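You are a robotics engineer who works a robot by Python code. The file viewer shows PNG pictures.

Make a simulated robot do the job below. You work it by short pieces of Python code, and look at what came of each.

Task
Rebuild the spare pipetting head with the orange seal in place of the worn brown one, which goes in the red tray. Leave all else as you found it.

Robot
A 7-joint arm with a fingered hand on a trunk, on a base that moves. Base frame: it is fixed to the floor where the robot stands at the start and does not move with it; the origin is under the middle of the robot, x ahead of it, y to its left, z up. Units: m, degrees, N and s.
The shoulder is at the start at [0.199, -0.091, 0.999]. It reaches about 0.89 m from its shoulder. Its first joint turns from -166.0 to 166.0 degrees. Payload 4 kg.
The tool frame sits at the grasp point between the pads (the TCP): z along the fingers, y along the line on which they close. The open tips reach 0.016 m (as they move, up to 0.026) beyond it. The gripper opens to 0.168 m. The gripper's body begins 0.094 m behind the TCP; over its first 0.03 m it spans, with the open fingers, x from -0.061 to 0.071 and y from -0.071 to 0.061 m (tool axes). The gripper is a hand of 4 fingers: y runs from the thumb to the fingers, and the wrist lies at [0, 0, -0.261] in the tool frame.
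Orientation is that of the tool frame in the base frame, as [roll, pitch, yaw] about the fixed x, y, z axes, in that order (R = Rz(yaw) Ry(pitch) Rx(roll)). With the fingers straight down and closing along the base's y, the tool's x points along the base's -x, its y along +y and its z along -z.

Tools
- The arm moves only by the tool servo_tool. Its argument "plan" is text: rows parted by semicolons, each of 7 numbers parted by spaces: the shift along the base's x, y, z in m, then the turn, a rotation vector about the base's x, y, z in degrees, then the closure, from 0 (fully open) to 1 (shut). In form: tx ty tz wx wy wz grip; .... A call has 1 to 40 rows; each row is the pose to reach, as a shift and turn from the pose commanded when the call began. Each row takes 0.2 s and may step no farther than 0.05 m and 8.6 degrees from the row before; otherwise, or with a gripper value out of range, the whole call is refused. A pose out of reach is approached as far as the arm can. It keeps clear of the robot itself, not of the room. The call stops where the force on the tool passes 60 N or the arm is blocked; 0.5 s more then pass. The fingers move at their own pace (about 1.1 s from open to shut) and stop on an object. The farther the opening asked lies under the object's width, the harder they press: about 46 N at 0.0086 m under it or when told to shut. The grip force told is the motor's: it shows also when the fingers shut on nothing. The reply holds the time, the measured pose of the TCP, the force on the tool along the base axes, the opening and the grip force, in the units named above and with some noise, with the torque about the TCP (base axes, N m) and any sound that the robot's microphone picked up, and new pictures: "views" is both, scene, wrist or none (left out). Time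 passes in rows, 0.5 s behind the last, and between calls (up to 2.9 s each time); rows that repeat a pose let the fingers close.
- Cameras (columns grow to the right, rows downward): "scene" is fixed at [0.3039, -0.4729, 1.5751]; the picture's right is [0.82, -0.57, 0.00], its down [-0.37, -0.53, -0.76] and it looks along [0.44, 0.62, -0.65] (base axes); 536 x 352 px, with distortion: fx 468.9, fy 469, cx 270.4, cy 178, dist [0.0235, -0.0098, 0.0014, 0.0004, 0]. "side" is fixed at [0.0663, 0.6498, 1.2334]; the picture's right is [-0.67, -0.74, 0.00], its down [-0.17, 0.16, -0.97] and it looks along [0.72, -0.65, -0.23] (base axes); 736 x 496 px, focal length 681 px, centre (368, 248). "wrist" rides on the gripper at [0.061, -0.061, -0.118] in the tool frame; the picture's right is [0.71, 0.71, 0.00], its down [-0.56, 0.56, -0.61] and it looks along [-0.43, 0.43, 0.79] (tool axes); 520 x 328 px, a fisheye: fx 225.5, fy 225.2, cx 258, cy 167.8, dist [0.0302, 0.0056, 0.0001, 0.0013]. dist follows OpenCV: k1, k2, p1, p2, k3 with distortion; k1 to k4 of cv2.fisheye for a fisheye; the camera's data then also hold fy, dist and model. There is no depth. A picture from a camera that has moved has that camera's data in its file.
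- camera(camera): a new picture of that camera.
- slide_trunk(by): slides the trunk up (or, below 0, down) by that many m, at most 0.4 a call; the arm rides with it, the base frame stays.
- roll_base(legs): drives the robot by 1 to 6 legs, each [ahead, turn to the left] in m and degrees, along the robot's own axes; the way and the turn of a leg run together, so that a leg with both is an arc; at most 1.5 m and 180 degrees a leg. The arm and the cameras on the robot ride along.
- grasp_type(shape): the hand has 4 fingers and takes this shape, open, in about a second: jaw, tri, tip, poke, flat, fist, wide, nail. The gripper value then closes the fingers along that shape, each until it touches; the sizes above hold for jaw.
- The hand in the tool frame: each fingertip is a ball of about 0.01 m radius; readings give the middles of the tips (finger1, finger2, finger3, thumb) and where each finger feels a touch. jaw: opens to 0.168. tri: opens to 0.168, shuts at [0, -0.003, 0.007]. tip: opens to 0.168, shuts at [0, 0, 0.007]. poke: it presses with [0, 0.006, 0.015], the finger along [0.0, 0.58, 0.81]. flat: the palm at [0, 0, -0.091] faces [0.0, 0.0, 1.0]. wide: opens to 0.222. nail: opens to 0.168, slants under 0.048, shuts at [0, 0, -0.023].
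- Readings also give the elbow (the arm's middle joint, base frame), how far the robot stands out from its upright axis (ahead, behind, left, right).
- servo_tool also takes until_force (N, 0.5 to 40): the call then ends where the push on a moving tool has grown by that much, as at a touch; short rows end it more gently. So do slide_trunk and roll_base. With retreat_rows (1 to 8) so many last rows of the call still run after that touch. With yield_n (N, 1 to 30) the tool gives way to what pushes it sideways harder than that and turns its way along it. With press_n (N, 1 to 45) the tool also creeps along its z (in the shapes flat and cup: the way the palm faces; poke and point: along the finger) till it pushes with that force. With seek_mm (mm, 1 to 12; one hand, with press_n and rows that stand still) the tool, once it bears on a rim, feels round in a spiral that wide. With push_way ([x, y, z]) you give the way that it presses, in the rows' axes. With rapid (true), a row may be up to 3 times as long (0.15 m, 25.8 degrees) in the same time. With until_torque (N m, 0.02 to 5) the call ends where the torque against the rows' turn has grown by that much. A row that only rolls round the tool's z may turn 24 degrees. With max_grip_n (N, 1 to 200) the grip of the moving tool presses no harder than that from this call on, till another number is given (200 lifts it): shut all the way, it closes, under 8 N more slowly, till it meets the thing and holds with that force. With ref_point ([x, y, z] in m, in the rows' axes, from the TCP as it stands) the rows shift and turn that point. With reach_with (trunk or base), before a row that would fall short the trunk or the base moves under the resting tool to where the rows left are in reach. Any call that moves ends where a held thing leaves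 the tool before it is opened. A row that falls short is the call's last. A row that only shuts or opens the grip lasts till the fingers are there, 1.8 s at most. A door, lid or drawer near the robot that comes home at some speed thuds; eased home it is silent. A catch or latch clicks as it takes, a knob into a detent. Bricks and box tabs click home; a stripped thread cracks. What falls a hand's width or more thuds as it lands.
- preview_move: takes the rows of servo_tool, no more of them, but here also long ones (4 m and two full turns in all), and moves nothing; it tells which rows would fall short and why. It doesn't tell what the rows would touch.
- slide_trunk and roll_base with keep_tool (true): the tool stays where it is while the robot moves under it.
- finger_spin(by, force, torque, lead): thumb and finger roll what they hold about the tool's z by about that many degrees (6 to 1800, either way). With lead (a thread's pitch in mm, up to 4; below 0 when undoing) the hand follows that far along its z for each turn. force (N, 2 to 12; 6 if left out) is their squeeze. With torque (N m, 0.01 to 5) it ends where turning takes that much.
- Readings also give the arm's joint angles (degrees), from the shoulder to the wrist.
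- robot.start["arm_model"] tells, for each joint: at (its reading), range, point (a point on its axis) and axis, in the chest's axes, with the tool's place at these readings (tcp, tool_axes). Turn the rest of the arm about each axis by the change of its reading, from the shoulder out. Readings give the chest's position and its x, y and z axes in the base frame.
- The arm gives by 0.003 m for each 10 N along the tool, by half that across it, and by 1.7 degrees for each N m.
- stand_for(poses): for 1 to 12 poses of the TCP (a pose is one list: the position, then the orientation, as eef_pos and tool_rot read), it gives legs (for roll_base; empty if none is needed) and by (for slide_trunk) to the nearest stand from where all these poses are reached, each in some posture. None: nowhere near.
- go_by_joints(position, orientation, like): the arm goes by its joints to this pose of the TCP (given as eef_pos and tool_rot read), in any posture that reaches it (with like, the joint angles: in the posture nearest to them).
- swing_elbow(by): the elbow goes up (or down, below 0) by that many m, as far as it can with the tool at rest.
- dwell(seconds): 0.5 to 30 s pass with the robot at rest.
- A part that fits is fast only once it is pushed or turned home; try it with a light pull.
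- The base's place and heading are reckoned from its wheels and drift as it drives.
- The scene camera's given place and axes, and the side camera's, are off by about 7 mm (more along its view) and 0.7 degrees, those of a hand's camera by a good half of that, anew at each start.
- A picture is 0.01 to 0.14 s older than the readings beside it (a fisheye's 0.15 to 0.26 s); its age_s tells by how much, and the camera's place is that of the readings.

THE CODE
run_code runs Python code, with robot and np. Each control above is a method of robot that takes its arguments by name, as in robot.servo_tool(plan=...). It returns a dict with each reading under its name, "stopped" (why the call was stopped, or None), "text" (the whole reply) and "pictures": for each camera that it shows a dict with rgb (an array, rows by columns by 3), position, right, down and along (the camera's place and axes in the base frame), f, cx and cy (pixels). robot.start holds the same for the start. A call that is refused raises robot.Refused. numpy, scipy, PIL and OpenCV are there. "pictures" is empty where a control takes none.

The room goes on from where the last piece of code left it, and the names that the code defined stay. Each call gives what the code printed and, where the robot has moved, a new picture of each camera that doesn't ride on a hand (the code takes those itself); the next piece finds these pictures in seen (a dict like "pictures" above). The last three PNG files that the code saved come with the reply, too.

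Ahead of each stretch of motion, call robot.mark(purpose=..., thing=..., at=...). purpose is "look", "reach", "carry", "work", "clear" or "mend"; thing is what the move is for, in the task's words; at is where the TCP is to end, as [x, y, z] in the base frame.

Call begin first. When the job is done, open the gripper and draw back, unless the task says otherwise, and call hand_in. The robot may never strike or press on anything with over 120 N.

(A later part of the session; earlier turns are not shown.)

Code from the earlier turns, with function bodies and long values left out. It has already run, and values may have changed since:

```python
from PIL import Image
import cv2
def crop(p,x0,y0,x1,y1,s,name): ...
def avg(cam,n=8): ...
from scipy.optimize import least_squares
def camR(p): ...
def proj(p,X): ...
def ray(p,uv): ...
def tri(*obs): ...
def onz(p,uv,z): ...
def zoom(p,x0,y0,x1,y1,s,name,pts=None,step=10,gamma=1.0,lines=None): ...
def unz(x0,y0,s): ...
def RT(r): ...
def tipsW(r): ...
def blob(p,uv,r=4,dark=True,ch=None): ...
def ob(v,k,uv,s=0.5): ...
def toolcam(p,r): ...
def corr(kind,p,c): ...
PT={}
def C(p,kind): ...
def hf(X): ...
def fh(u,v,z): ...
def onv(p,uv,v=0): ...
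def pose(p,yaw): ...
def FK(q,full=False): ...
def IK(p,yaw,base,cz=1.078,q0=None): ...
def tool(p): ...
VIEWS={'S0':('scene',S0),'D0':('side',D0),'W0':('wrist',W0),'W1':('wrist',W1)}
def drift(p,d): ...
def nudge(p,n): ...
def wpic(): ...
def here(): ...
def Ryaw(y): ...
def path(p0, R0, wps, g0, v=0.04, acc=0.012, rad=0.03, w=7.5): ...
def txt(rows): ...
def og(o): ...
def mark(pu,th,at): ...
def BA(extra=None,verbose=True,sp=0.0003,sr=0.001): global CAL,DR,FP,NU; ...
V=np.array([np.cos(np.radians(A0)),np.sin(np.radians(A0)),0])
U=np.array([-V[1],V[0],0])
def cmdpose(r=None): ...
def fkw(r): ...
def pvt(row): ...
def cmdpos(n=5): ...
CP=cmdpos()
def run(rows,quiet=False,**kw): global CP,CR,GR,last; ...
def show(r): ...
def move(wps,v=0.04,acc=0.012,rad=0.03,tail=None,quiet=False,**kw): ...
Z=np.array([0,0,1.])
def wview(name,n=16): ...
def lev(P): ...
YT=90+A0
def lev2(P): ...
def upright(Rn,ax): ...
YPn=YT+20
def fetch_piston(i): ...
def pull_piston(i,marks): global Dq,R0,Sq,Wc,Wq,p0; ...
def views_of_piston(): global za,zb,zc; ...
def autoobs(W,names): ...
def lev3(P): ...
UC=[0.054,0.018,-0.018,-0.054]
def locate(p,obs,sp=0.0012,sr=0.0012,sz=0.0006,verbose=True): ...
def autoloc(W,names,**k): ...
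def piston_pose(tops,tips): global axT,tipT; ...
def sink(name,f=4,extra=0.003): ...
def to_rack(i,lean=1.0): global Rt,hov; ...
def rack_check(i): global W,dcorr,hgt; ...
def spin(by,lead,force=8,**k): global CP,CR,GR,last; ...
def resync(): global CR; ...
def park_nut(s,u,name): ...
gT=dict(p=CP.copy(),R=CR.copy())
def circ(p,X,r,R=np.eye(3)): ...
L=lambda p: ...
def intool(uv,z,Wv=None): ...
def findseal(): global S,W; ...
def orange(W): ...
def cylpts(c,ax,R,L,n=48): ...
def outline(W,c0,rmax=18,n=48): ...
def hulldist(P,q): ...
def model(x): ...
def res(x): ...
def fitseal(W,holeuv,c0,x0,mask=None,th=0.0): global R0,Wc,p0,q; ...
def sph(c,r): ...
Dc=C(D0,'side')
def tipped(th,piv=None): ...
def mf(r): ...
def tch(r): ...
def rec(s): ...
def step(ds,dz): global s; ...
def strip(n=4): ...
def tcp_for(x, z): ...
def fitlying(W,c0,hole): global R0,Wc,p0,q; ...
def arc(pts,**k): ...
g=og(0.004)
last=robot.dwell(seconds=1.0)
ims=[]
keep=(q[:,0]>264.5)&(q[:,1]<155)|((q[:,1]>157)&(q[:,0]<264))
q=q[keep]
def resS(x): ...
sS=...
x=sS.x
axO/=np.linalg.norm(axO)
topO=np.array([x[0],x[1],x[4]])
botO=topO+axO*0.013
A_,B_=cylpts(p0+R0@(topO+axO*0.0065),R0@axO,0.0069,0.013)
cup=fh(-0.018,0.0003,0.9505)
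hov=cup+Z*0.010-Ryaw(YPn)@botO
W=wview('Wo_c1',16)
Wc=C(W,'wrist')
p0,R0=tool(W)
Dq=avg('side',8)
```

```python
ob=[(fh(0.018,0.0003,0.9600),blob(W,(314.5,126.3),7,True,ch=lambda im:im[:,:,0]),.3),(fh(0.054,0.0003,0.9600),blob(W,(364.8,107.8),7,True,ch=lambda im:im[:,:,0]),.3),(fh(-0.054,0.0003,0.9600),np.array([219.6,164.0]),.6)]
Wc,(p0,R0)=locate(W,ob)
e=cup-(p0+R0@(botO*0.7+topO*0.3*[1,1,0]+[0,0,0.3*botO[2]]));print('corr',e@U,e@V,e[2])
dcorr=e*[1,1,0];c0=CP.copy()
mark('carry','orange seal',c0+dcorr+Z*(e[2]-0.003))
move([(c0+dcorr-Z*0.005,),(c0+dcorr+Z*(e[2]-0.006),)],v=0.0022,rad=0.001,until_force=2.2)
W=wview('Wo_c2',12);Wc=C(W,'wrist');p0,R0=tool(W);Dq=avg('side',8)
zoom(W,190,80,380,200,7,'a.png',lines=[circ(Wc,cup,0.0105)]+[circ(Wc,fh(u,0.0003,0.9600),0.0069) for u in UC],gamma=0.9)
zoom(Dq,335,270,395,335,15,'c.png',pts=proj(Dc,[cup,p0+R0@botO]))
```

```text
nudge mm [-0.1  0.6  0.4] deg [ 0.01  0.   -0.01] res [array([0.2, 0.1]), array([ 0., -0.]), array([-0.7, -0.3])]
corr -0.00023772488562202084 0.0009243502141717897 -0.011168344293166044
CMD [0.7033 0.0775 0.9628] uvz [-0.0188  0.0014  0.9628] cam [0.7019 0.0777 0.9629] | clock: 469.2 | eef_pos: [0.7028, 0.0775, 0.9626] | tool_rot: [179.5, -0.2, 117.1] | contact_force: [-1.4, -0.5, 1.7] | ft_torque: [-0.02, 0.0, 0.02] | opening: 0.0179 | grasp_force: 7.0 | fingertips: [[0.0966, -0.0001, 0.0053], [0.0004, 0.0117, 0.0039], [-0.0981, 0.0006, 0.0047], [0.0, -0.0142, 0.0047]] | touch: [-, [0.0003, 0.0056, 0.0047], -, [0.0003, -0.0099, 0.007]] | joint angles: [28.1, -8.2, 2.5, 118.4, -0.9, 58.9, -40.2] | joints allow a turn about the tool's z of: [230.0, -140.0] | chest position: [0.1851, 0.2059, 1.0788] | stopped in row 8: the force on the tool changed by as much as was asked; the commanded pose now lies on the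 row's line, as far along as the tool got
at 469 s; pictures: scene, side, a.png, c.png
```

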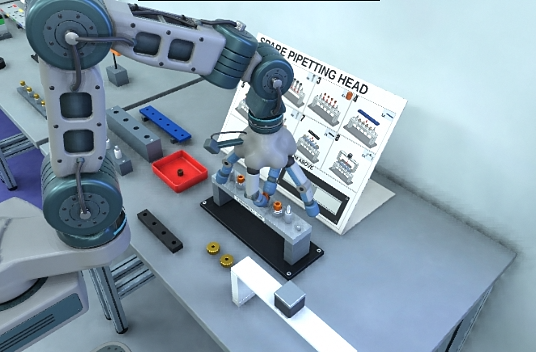

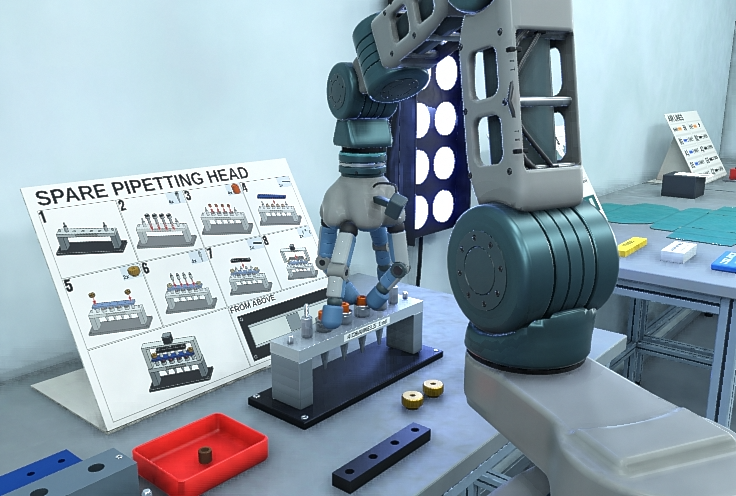

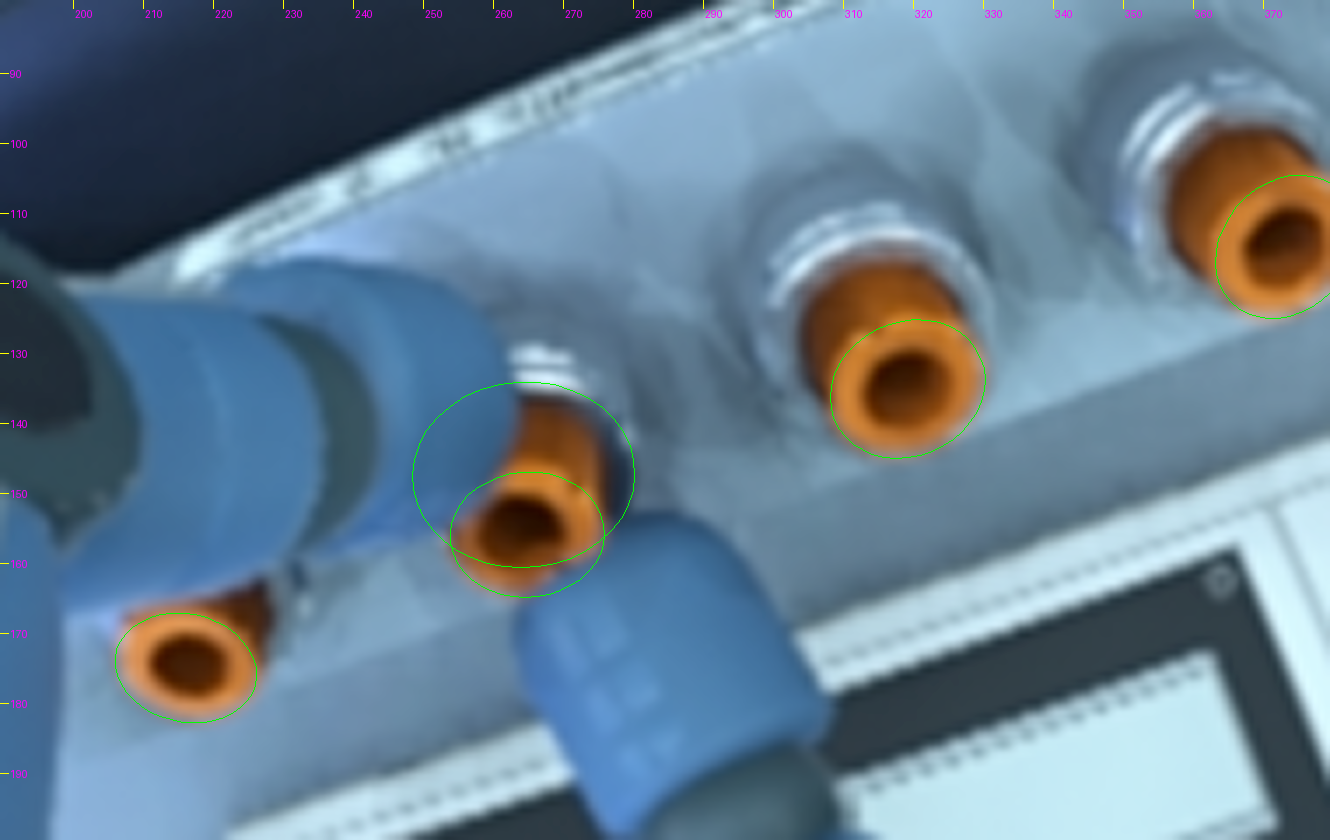

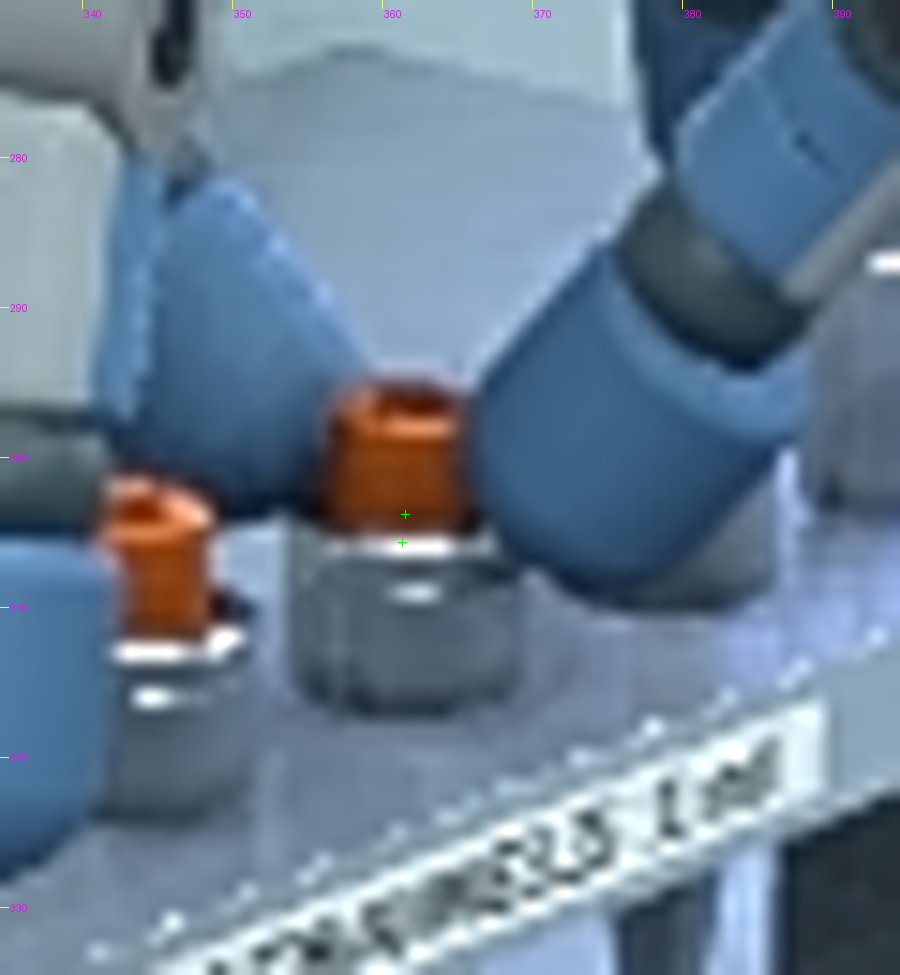

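```python
mark('clear','orange seal',CP+Z*0.04)
g=og(0.036)
run([[0,0,0.0003,0,0,0,g],[0,0,0.002,0,0,0,g],[0,0,0.008,0,0,0,g],[0,0,0.02,0,0,0,g],[0,0,0.033,0,0,0,og(0.042)],[0,0,0.042,0,0,0,og(0.05)]])
W=wview('Wo_c3',16);Wc=C(W,'wrist');p0,R0=tool(W);Dq=avg('side',8)
zoom(W,190,70,380,190,7,'a.png',lines=[circ(Wc,fh(u,0.0003,0.9600),0.0069) for u in UC],gamma=0.9)
zoom(Dq,295,270,410,345,10,'c.png',pts=proj(Dc,[fh(u,0.0003,0.9600) for u in UC]))
```

```text
CMD [0.7033 0.0775 1.0048] uvz [-0.0188  0.0014  1.0048] cam [0.7029 0.0766 1.0047] | clock: 471.4 | eef_pos: [0.7029, 0.0786, 1.0041] | tool_rot: [179.4, -0.2, 117.1] | contact_force: [-0.8, 0.0, -0.4] | ft_torque: [0.0, -0.01, 0.01] | opening: 0.0496 | grasp_force: 0.1 | fingertips: [[0.1233, 0.0001, -0.0127], [-0.0005, 0.0351, 0.0064], [-0.1243, -0.0004, -0.0126], [0.0001, -0.0355, 0.0076]] | joint angles: [27.9, -7.9, -0.6, 113.2, -1.3, 67.2, -40.0] | joints allow a turn about the tool's z of: [230.0, -140.0] | chest position: [0.1853, 0.2059, 1.0788]
at 471 s; pictures: scene, side, a.png, c.png
```

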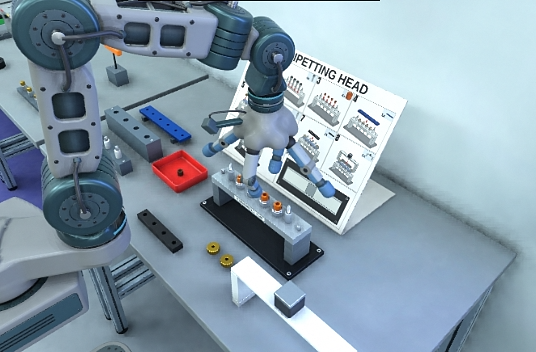

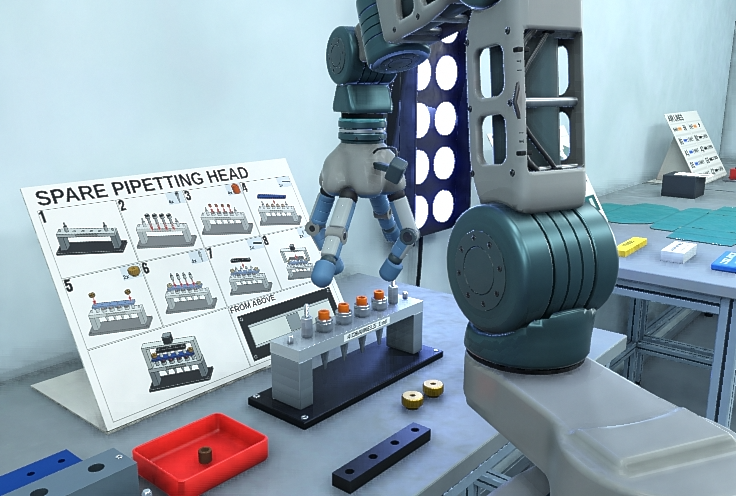

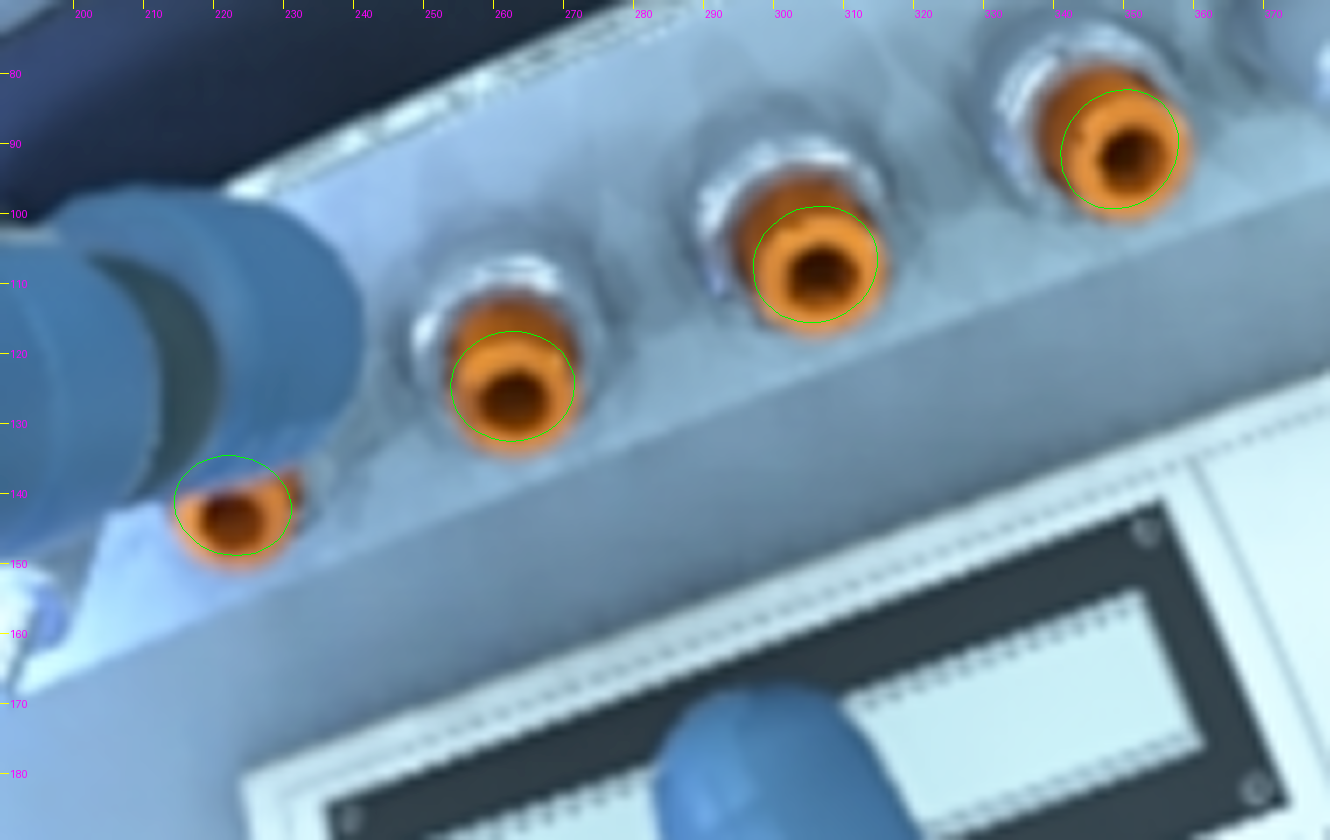

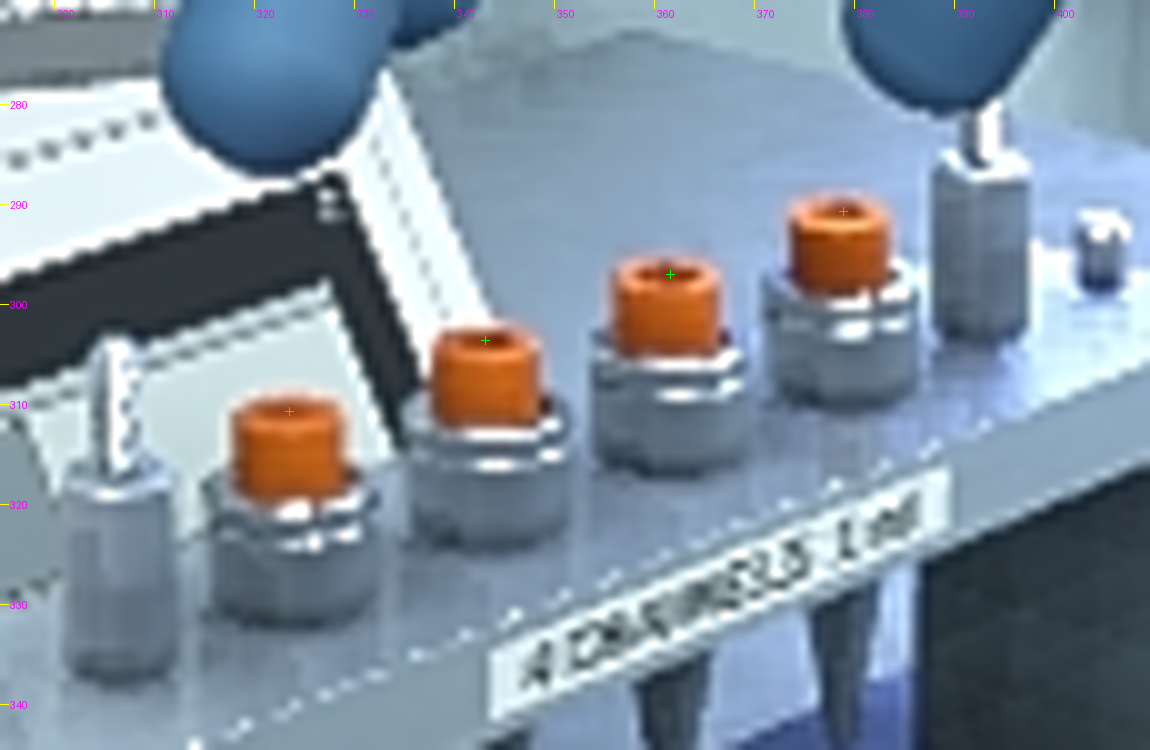

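```python
hov=gT['park']+Z*0.028
mark('reach','blue plate',gT['park'])
move([(fh(0.05,0.005,1.02),),(fh(0.36,0.05,1.01),YT),(hov+Z*0.05,),(hov,None,None,0.02)],v=0.045,rad=0.04)
W=wview('WP6',12);Wc=C(W,'wrist');p0,R0=tool(W)
zoom(W,0,0,520,328,2.5,'a.png',step=20)
zoom(gT['Wrel'],0,0,520,328,2.5,'b.png',step=20)
print(gT.keys())
```

```text
CMD [0.7062 0.5485 0.9015] uvz [0.448  0.0645 0.9015] cam [0.7061 0.5485 0.9016] | clock: 475.6 | eef_pos: [0.706, 0.5484, 0.8997] | tool_rot: [179.9, 0.0, 97.5] | contact_force: [-0.1, 0.0, 0.7] | ft_torque: [0.0, -0.03, 0.0] | opening: 0.0499 | grasp_force: 0.1 | fingertips: [[0.1233, 0.0001, -0.0127], [-0.0005, 0.0351, 0.0064], [-0.1243, -0.0004, -0.0126], [0.0001, -0.0355, 0.0076]] | joint angles: [-21.8, -11.7, 27.1, 98.0, 0.1, 54.8, 32.1] | joints allow a turn about the tool's z of: [150.0, -210.0] | chest position: [0.1853, 0.2061, 1.0788]
dict_keys(['p', 'R', 'W', 'Wup', 'tips', 'park', 'Wpark', 'Wrel'])
at 476 s; pictures: scene, side, a.png, b.png
```

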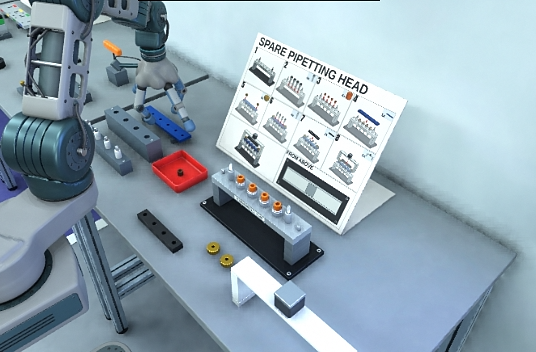

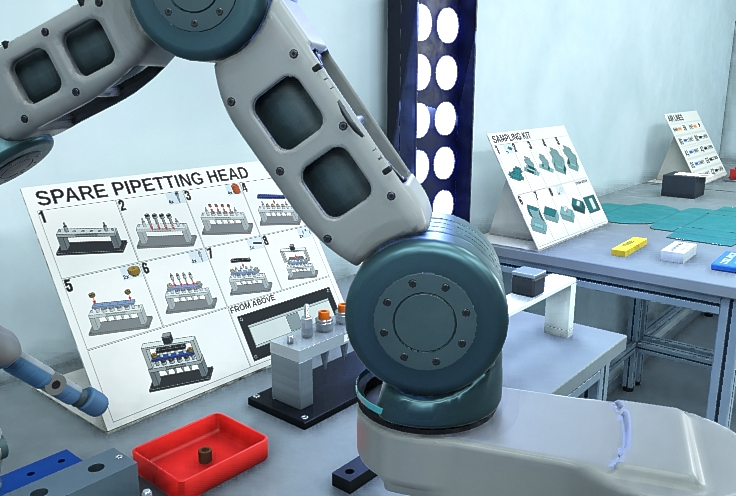

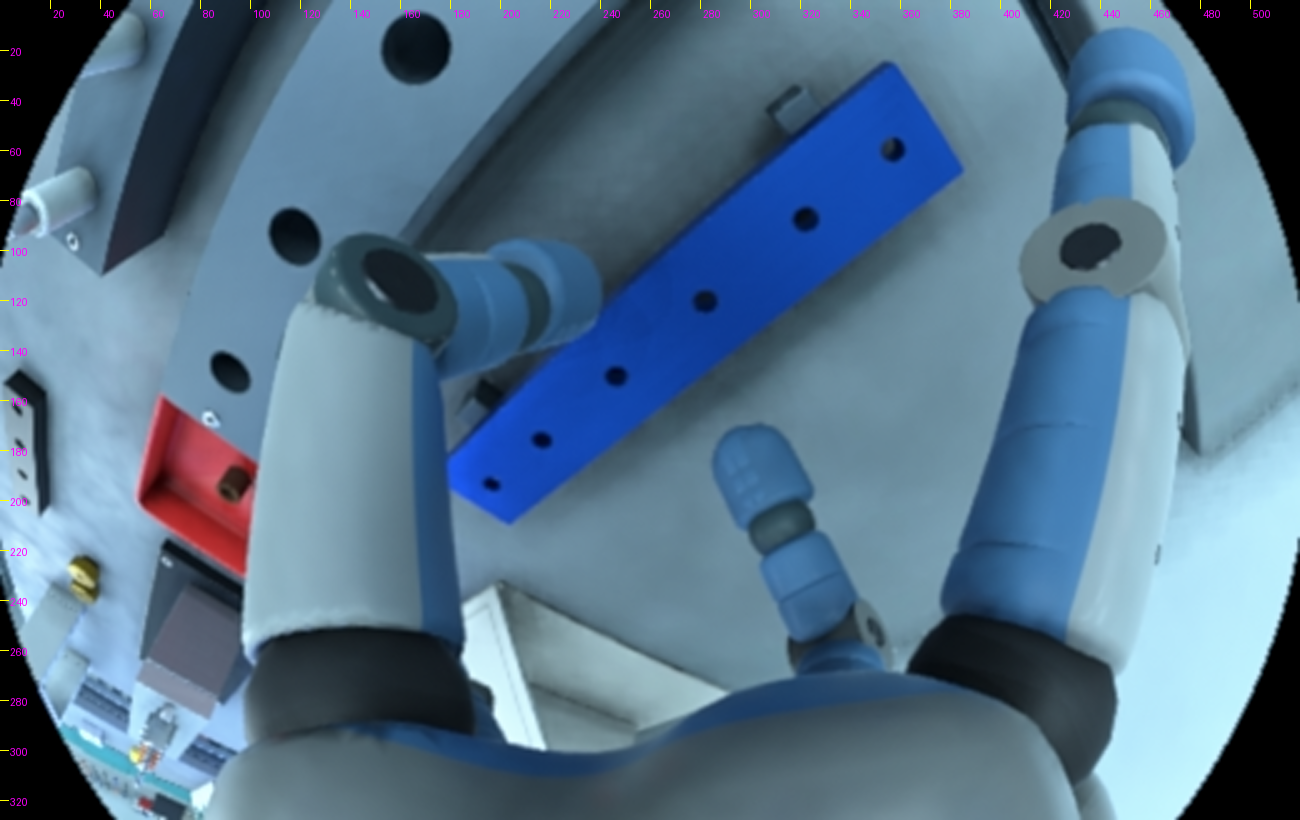

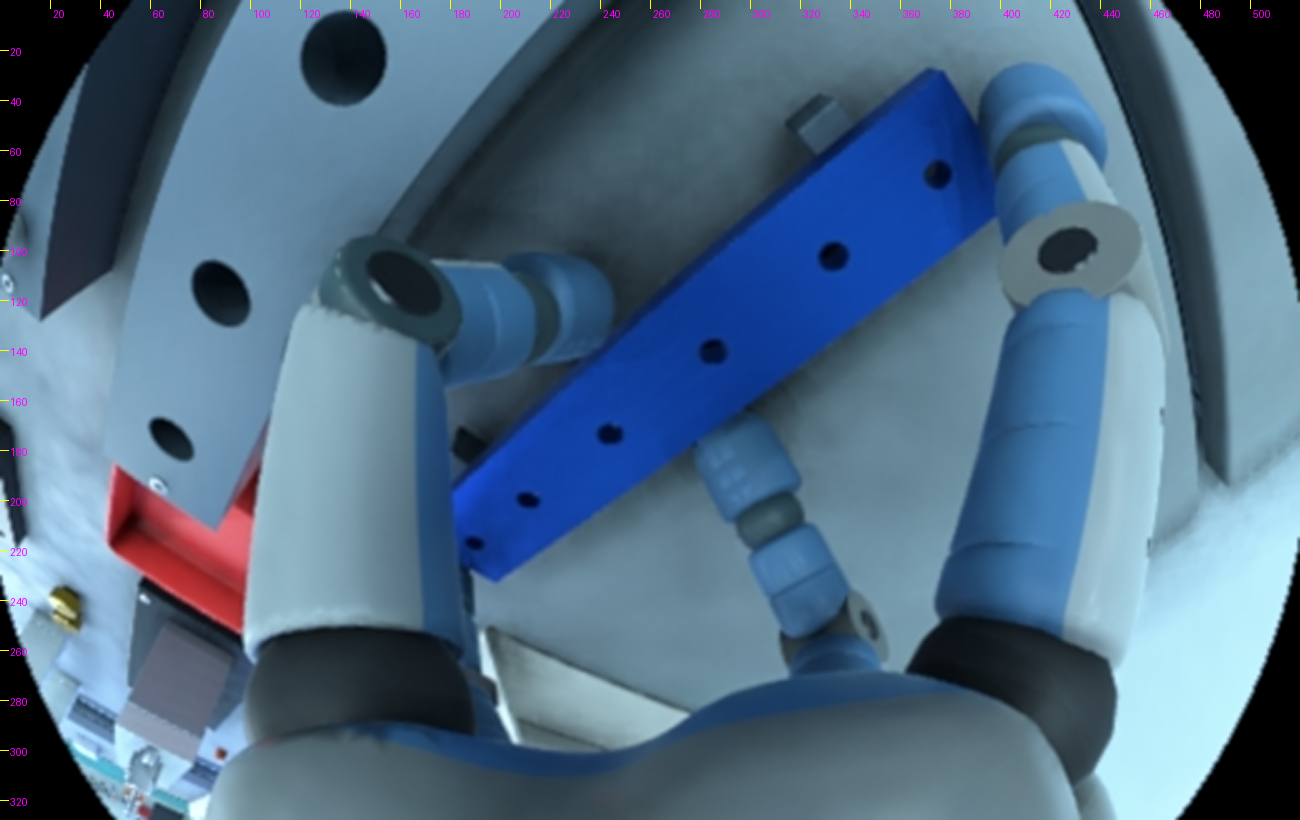

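```python
PU=[0.084,0.054,0.018,-0.018,-0.054,-0.084]
def plate_fit(W,cen,z_sig=0.001,guess=None,name=None):
    # cen: guess of the top centre in tool axes; gives centre and long axis in tool axes
    Wc=C(W,'wrist');p0,R0=tool(W)
    def pts(x):
        ax=np.array([1,x[3],x[4]]);ax/=np.linalg.norm(ax);return np.array([x[:3]+ax*u for u in PU]),ax
    x=np.array([*cen,0,0.])
    ch=lambda im:im[:,:,2]
    for it in range(2):
        P,ax=pts(x);uv=proj(Wc,p0+P@R0.T) if (guess is None or it) else np.array(guess,float)
        d=np.linalg.norm(p0+P@R0.T-Wc['position'],axis=1)
        o=np.array([blob(W,u,0.0035/dd*225+2.6,True,ch=ch) for u,dd in zip(uv,d)])
        f=lambda x:np.concatenate([((proj(Wc,p0+pts(x)[0]@R0.T)-o)/0.3).ravel(),[(x[2]-cen[2])/z_sig,x[4]/0.01]])
        s=least_squares(f,x,x_scale=0.001);x=s.x
    print('centre',np.round(x[:3]*1000,1),'yaw/pitch deg',np.round(np.degrees(x[3:]),2),'res',np.round(np.abs(s.fun[:12]).max()*0.3,2))
    if name: zoom(W,150,0,430,250,4,name,pts=o)
    return x[:3],pts(x)[1],o
for k in ['W','Wup','Wpark','Wrel']:
    print(k,hf(gT[k]['cmd']));plate_fit(gT[k],[0,0,0.002],0.002,guess=[(374,69),(333,102),(285,140),(244,173),(211,200),(190,217)])
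cP,aP,o=plate_fit(W,[0,0,0.03],0.002,guess=[(357,59),(322,87),(282,120),(246,150),(216.5,175.5),(196.5,193.5)],name='a.png')
```

```text
W [0.0011 0.0007 0.9712]
centre [ 1.2 -3.7 -2.4] yaw/pitch deg [1.28 0.82] res 5.02
Wup [0.0011 0.0007 0.9973]
centre [-0.3 -1.   1.1] yaw/pitch deg [0.86 0.96] res 1.56
Wpark [0.448  0.0645 0.8735]
centre [-0.2 -1.1  1.7] yaw/pitch deg [0.04 0.39] res 0.28
Wrel [0.448  0.0645 0.8735]
centre [-0.3 -0.8  1.9] yaw/pitch deg [-0.01  0.08] res 0.31
centre [-0.2 -0.2 29.8] yaw/pitch deg [ 0.26 -0.  ] res 0.25
at 476 s; pictures: a.png
```

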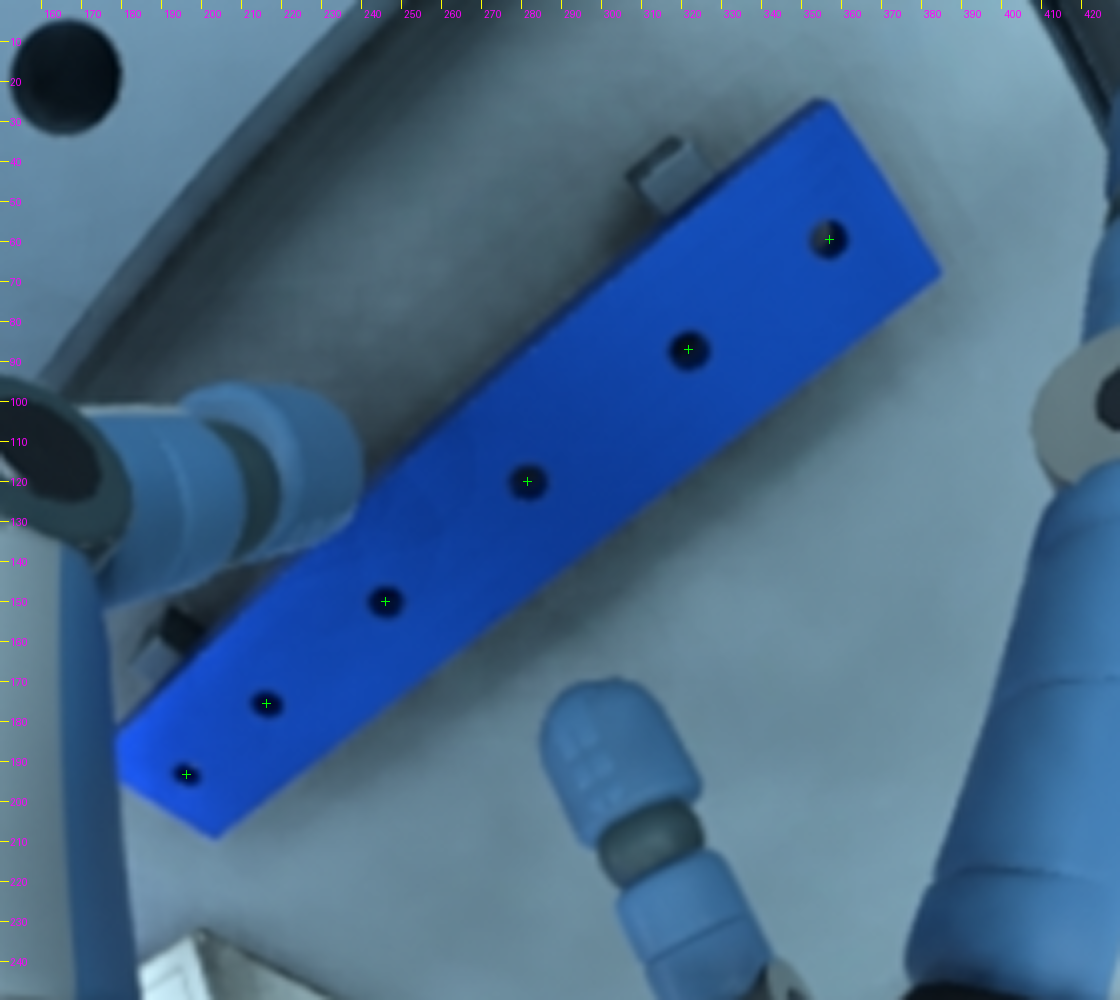

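```python
tgt=CP-Z*0.0283
mark('reach','blue plate',tgt)
move([(tgt,)],v=0.008,tail=[og(0.024)]*5,max_grip_n=18)
W=wview('WP7',12)
cP,aP,o=plate_fit(W,[0,0,0.002],0.002,name='a.png')
```

```text
CMD [0.7062 0.5485 0.8732] uvz [0.448  0.0645 0.8732] cam [0.7066 0.5477 0.8729] | clock: 478.7 | eef_pos: [0.7056, 0.5484, 0.8728] | tool_rot: [179.9, -0.1, 97.5] | contact_force: [-0.4, 0.0, -0.5] | mean force: [0.11, -0.07, 0.16] | ft_torque: [0.0, 0.0, -0.04] | opening: 0.0351 | grasp_force: 18.1 | fingertips: [[0.1084, 0.0005, 0.0001], [0.0002, 0.0248, 0.0058], [-0.1062, 0.0005, 0.0008], [-0.0002, -0.0238, 0.0054]] | touch: [[0.0991, -0.0001, 0.0011], [-0.0002, 0.0181, 0.0058], [-0.0964, -0.0001, -0.0009], [0.0003, -0.0173, 0.0058]] | joint angles: [-21.8, -11.8, 30.1, 99.5, 0.0, 50.2, 32.1] | joints allow a turn about the tool's z of: [150.0, -210.0] | chest position: [0.1854, 0.2061, 1.0788]
centre [ 0.8  0.8 -0. ] yaw/pitch deg [0.34 0.62] res 0.6
at 479 s; pictures: scene, side, a.png
```

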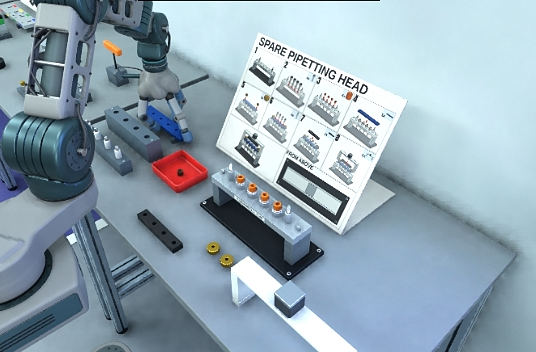

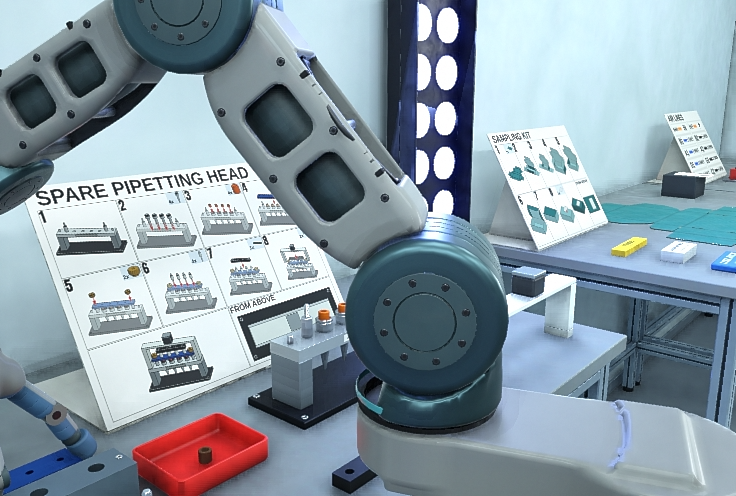

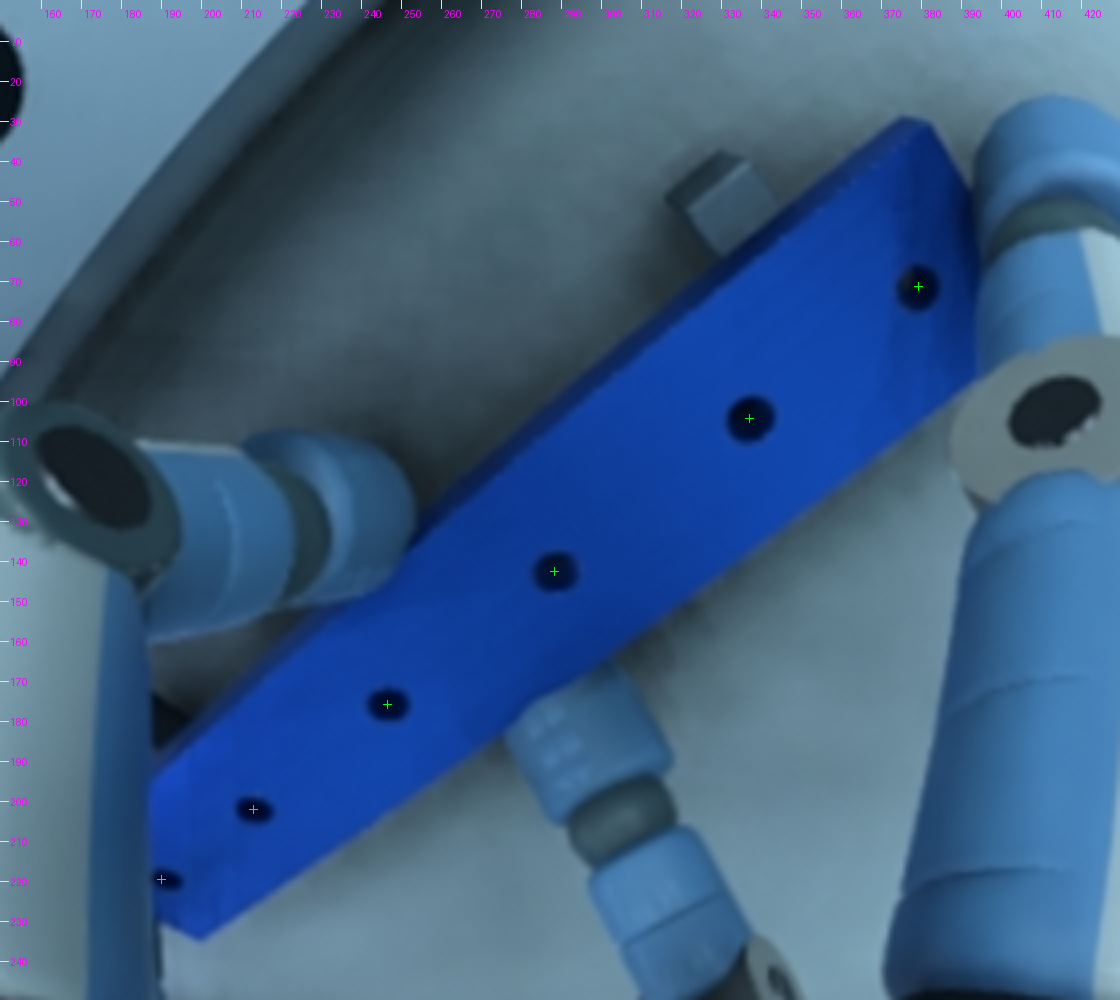

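```python
hov=fh(0,0,0.9945)-Ryaw(YT)@cP*[1,1,0]
mark('carry','blue plate',hov-Z*0.025)
move([(CP+Z*0.012,None,None,0.008),(CP+Z*0.10,),(fh(0.33,0.03,1.025),),(hov+Z*0.035,),(hov,None,None,0.012)],v=0.04,acc=0.01,rad=0.03)
W=wview('WP8',16);Wc=C(W,'wrist');p0,R0=tool(W);Dq=avg('side',8);Sq=avg('scene',8)
cP,aP,o=plate_fit(W,[0.0008,0.0008,0.0005],0.001)
zoom(W,0,0,520,328,2.5,'a.png',step=20,pts=proj(Wc,[PT['screwFL'],PT['screwFR']]))
zoom(Dq,280,250,430,350,8,'b.png',pts=proj(Dc,[fh(0.084,0,0.979),fh(-0.084,0,0.979)]+[p0+R0@(cP+aP*u) for u in (0.084,-0.084)]))
zoom(gT['Wup'],0,0,520,328,2.5,'c.png',step=20)
```

```text
CMD [0.6987 0.0951 0.9945] uvz [-0.0008 -0.0008  0.9945] cam [0.6986 0.0931 0.9949] | clock: 483.3 | eef_pos: [0.6984, 0.0939, 0.9941] | tool_rot: [179.9, -0.1, 97.5] | contact_force: [-0.1, -0.1, -1.5] | ft_torque: [-0.03, -0.03, -0.02] | opening: 0.035 | grasp_force: 18.7 | fingertips: [[0.1102, 0.0002, -0.001], [0.0, 0.0233, 0.0067], [-0.105, 0.0001, 0.0009], [-0.0002, -0.0238, 0.0054]] | touch: [-, [0.0001, 0.0186, 0.0059], [-0.097, 0.0005, 0.0005], [0.0002, -0.0178, 0.0053]] | joint angles: [22.8, -3.3, -1.9, 116.8, -0.2, 65.1, -20.7] | joints allow a turn about the tool's z of: [210.0, -160.0] | chest position: [0.1854, 0.2058, 1.0788]
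centre [ 1.3  0.5 -0.4] yaw/pitch deg [1.   0.65] res 1.83
at 483 s; pictures: scene, side, a.png, b.png, c.png
```

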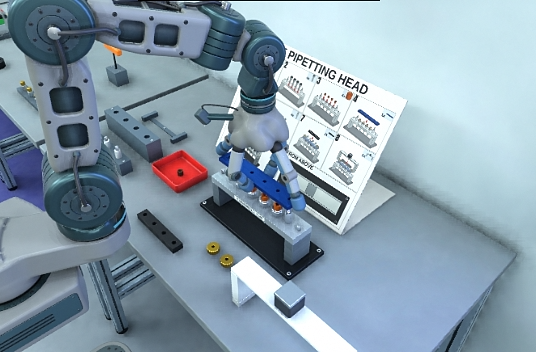

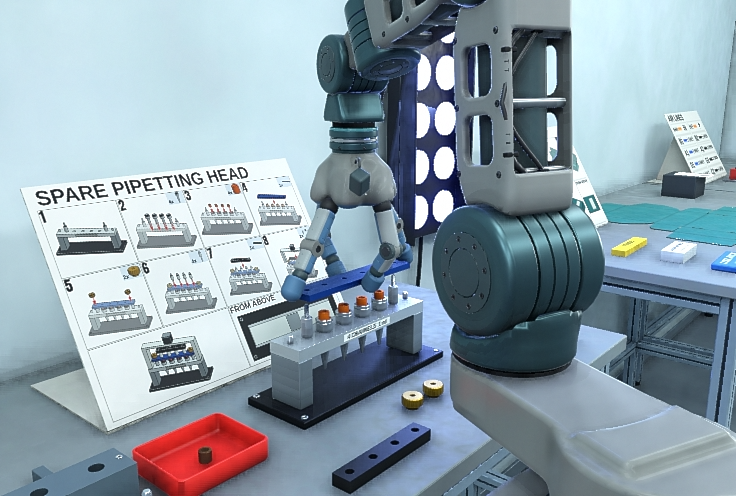

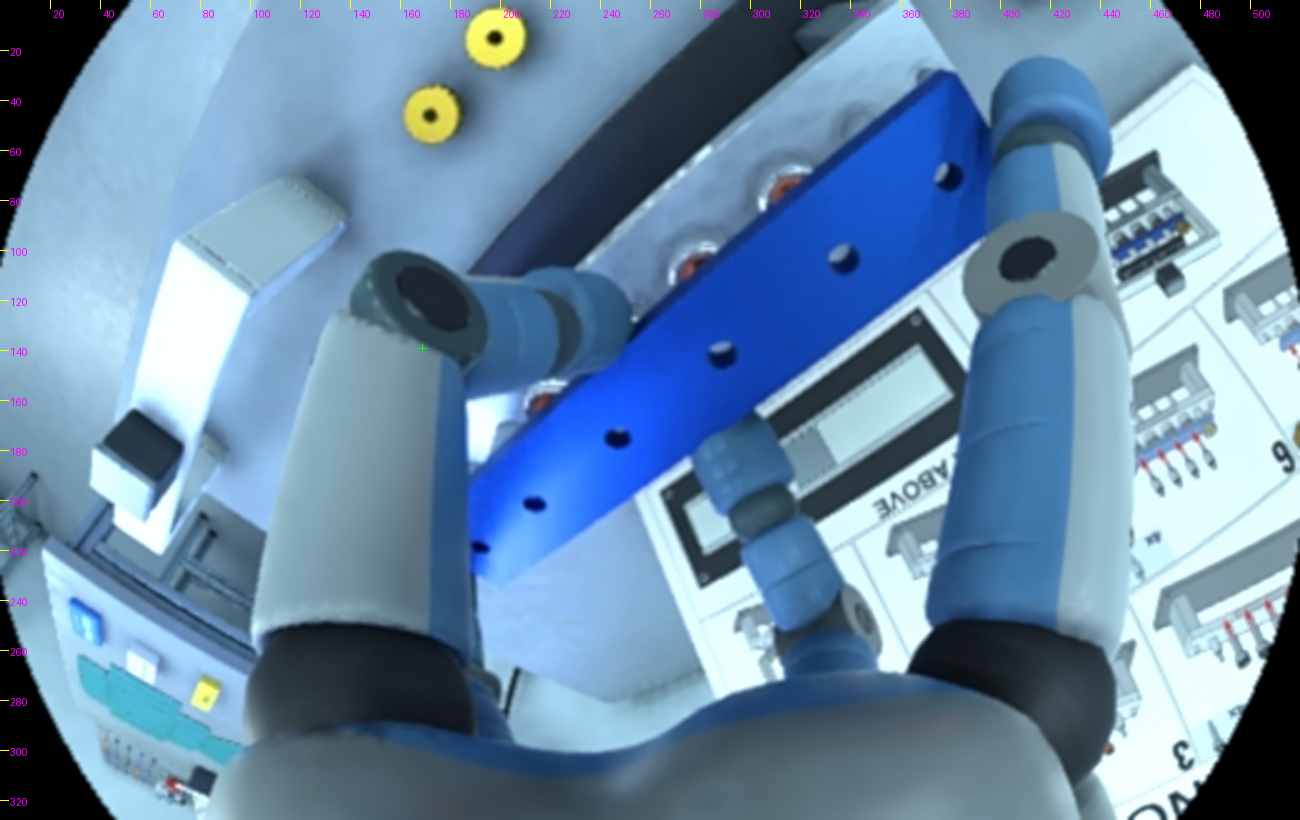

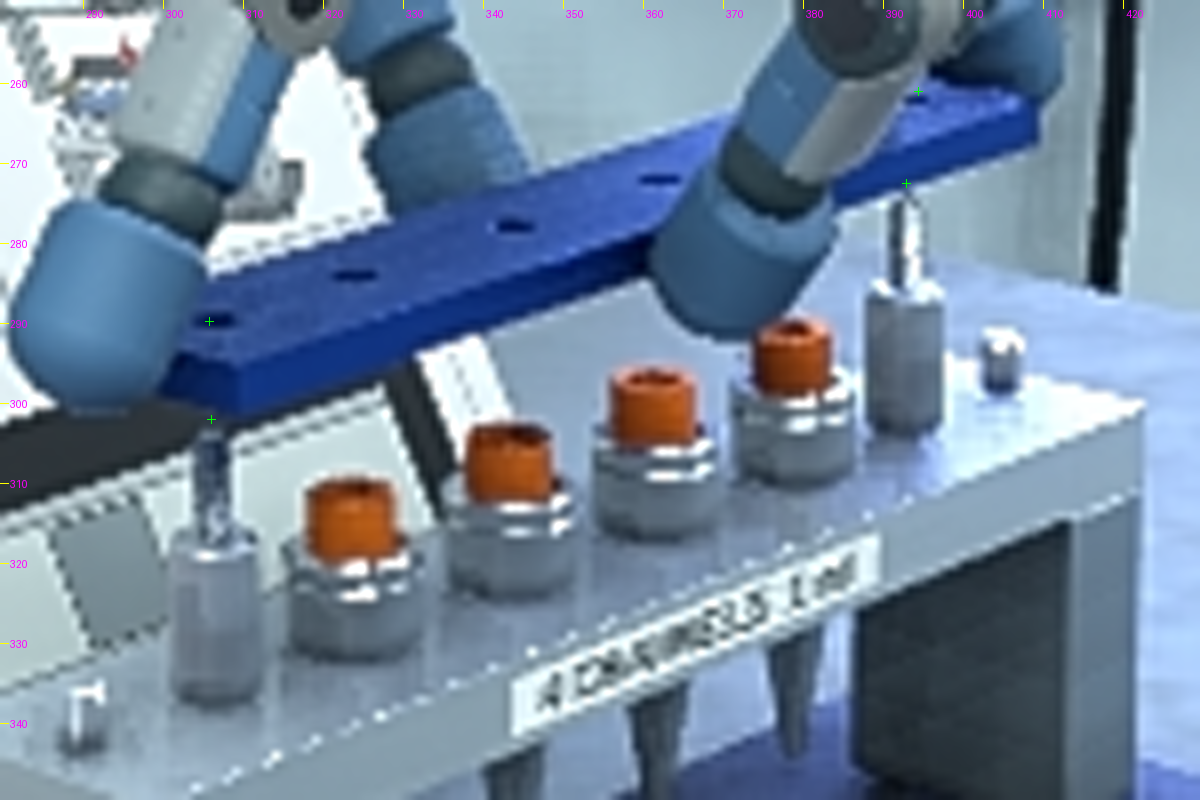

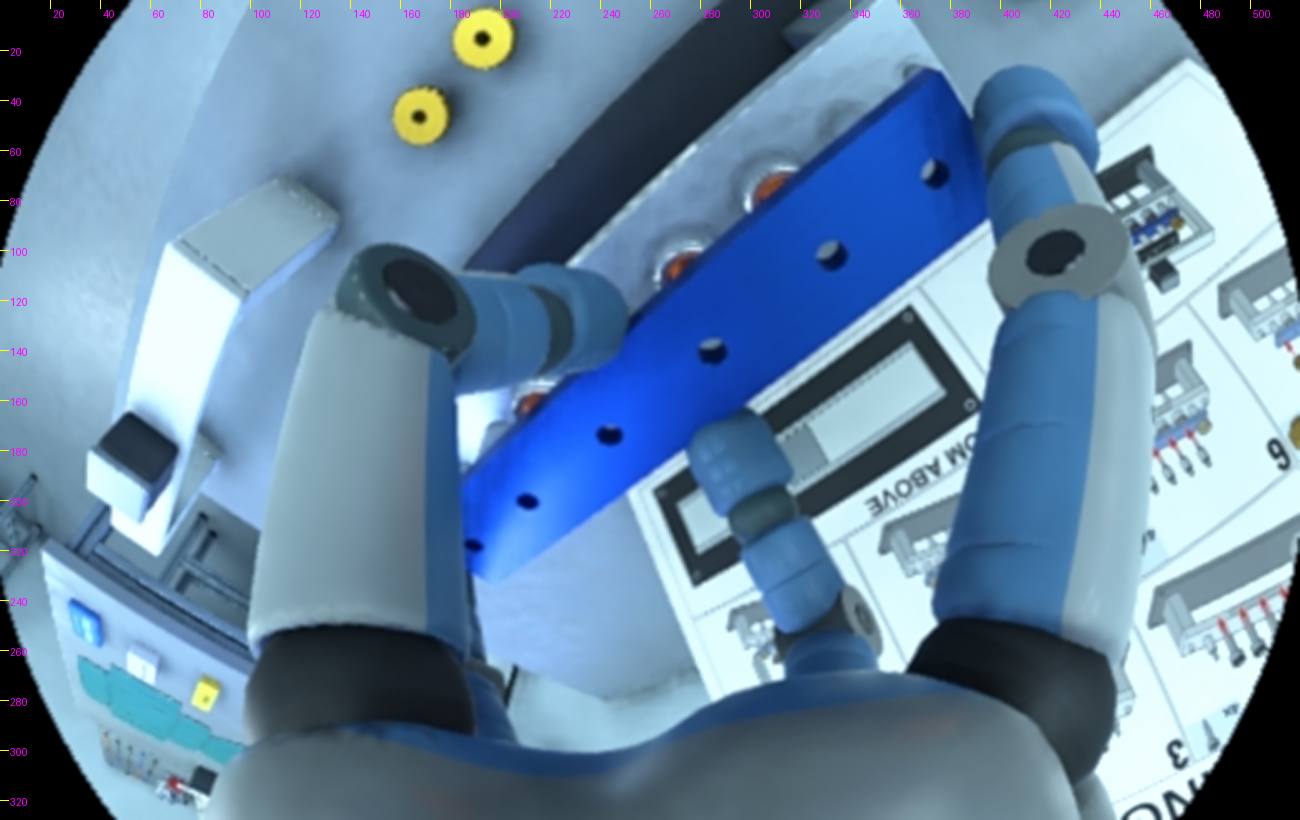

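```python
from scipy.ndimage import map_coordinates
def holec(W,uv,r):
    im=W['rgb'].astype(float);g=im[:,:,2]-im[:,:,0];uv=np.array(uv,float)
    for it in range(3):
        pts=[]
        for a in np.linspace(0,2*np.pi,24,endpoint=False):
            rr=np.arange(0,r*1.7,0.1);v=map_coordinates(g,[uv[1]+rr*np.sin(a),uv[0]+rr*np.cos(a)],order=1)
            hi=v[-8:].mean();lo=v[:int(r*6)].min()
            if hi-lo<25: continue
            k=np.where(v<(hi+lo)/2)[0][-1];pts.append([uv[0]+rr[k]*np.cos(a),uv[1]+rr[k]*np.sin(a)])
        uv=np.array(cv2.fitEllipse(np.array(pts,np.float32))[0])
    return uv
def plate_fit2(W,cen,guess,n=5):
    Wc=C(W,'wrist');p0,R0=tool(W)
    def pts(x):
        ax=np.array([1,x[3],x[4]]);ax/=np.linalg.norm(ax);return np.array([x[:3]+ax*u for u in PU[:n]]),ax
    o=np.array([holec(W,u,r) for u,r in zip(guess[:n],[5.5,5.8,5.5,5,4.3,3.5])])
    f=lambda x:np.concatenate([((proj(Wc,p0+pts(x)[0]@R0.T)-o)/0.3).ravel(),[(x[2]-cen[2])/0.001,x[4]/0.01]])
    s=least_squares(f,[*cen,0,0.],x_scale=0.001);x=s.x
    print('centre',np.round(x[:3]*1000,1),'yaw/pitch deg',np.round(np.degrees(x[3:]),2),'res',np.round(np.abs(s.fun[:2*n]).max()*0.3,2))
    return x[:3],pts(x)[1],o
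Wu=gT['Wup']
cU,aU,oU=plate_fit2(Wu,[0,0,0.002],[(374,69),(333,102),(285,140),(244,173),(211,200)])
cP,aP,o=plate_fit2(W,[0,0,0.0005],[(379,70),(337.5,103),(288.6,141.6),(246.7,175),(213.5,201.3)])
# background features by patch matching
def match(Wa,Wb,uv,r=7,s=9):
    a=cv2.cvtColor(Wa['rgb'],cv2.COLOR_RGB2GRAY).astype(np.float32);b=cv2.cvtColor(Wb['rgb'],cv2.COLOR_RGB2GRAY).astype(np.float32)
    x,y=int(uv[0]),int(uv[1]);k=5
    T=cv2.resize(a[y-r:y+r+1,x-r:x+r+1],None,fx=k,fy=k,interpolation=cv2.INTER_CUBIC);y0=max(0,y-r-s);x0=max(0,x-r-s)
    I=cv2.resize(b[y0:y+r+s+1,x0:x+r+s+1],None,fx=k,fy=k,interpolation=cv2.INTER_CUBIC)
    m=cv2.matchTemplate(I,T,cv2.TM_CCOEFF_NORMED);_,mx,_,l=cv2.minMaxLoc(m)
    return np.array([x,y],float),np.array([x0+l[0]/k+r,y0+l[1]/k+r]),mx
Uc=C(Wu,'wrist')
def onposter(p,uv):
    d=ray(p,uv);n=V-0.585*Z;P=fh(0,0.110,0.858);return p['position']+d*((P-p['position'])@n)/(d@n)
feats=[((193,15),0.863),((168,47),0.863),((363,126),'p'),((264,197),'p'),((278,231),'p'),((135,87),0.85),((352,8),0.9355),((465,109),'p')]
ob=[]
for uv,z in feats:
    a,b,mx=match(Wu,W,uv);X=onposter(Uc,a) if z=='p' else onz(Uc,a,z);ob.append((X,b,.3));print(a,b,round(mx,2))
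Wc,(p0,R0)=locate(W,ob,sp=0.003,sz=0.001,sr=0.003)
pu,Ru=tool(Wu)
for u in (0.084,-0.084):
    e=(pu+Ru@(cU+aU*u))-(p0+R0@(cP+aP*u));print(u,'ref',hf(pu+Ru@(cU+aU*u)),'now',hf(p0+R0@(cP+aP*u)),'corr',np.round([e@U,e@V],4))
```

```text
centre [-0.6 -0.7  2.1] yaw/pitch deg [0.02 0.62] res 0.2
centre [1.  0.7 0.5] yaw/pitch deg [0.02 0.16] res 0.19
[193.  15.] [198.   14.8] 1.0
[168.  47.] [172.4  46.4] 1.0
[363. 126.] [366.2 127.2] 1.0
[264. 197.] [266.8 197.8] 0.99
[278. 231.] [280.6 231.6] 1.0
[135.  87.] [138.2  86.8] 0.96
[352.   8.] [358.    9.8] 0.97
[465. 109.] [467.4 110.6] 1.0
nudge mm [0. 0. 2.] deg [ 0.1  -0.04  0.06] res [array([-0.1, -0. ]), array([-0.1,  0.2]), array([ 0., -0.]), array([-0. , -0.1]), array([0.2, 0.1]), array([ 0.1, -0.2]), array([ 0. , -0.1]), array([0.1, 0.1])]
0.084 ref [0.0847 0.0013 0.994 ] now [ 0.0833 -0.0007  0.9961] corr [0.0014 0.002 ]
-0.084 ref [-0.0833  0.0013  0.9954] now [-0.0847 -0.0001  0.996 ] corr [0.0014 0.0014]
at 483 s; pictures: none, as the robot has not moved
```

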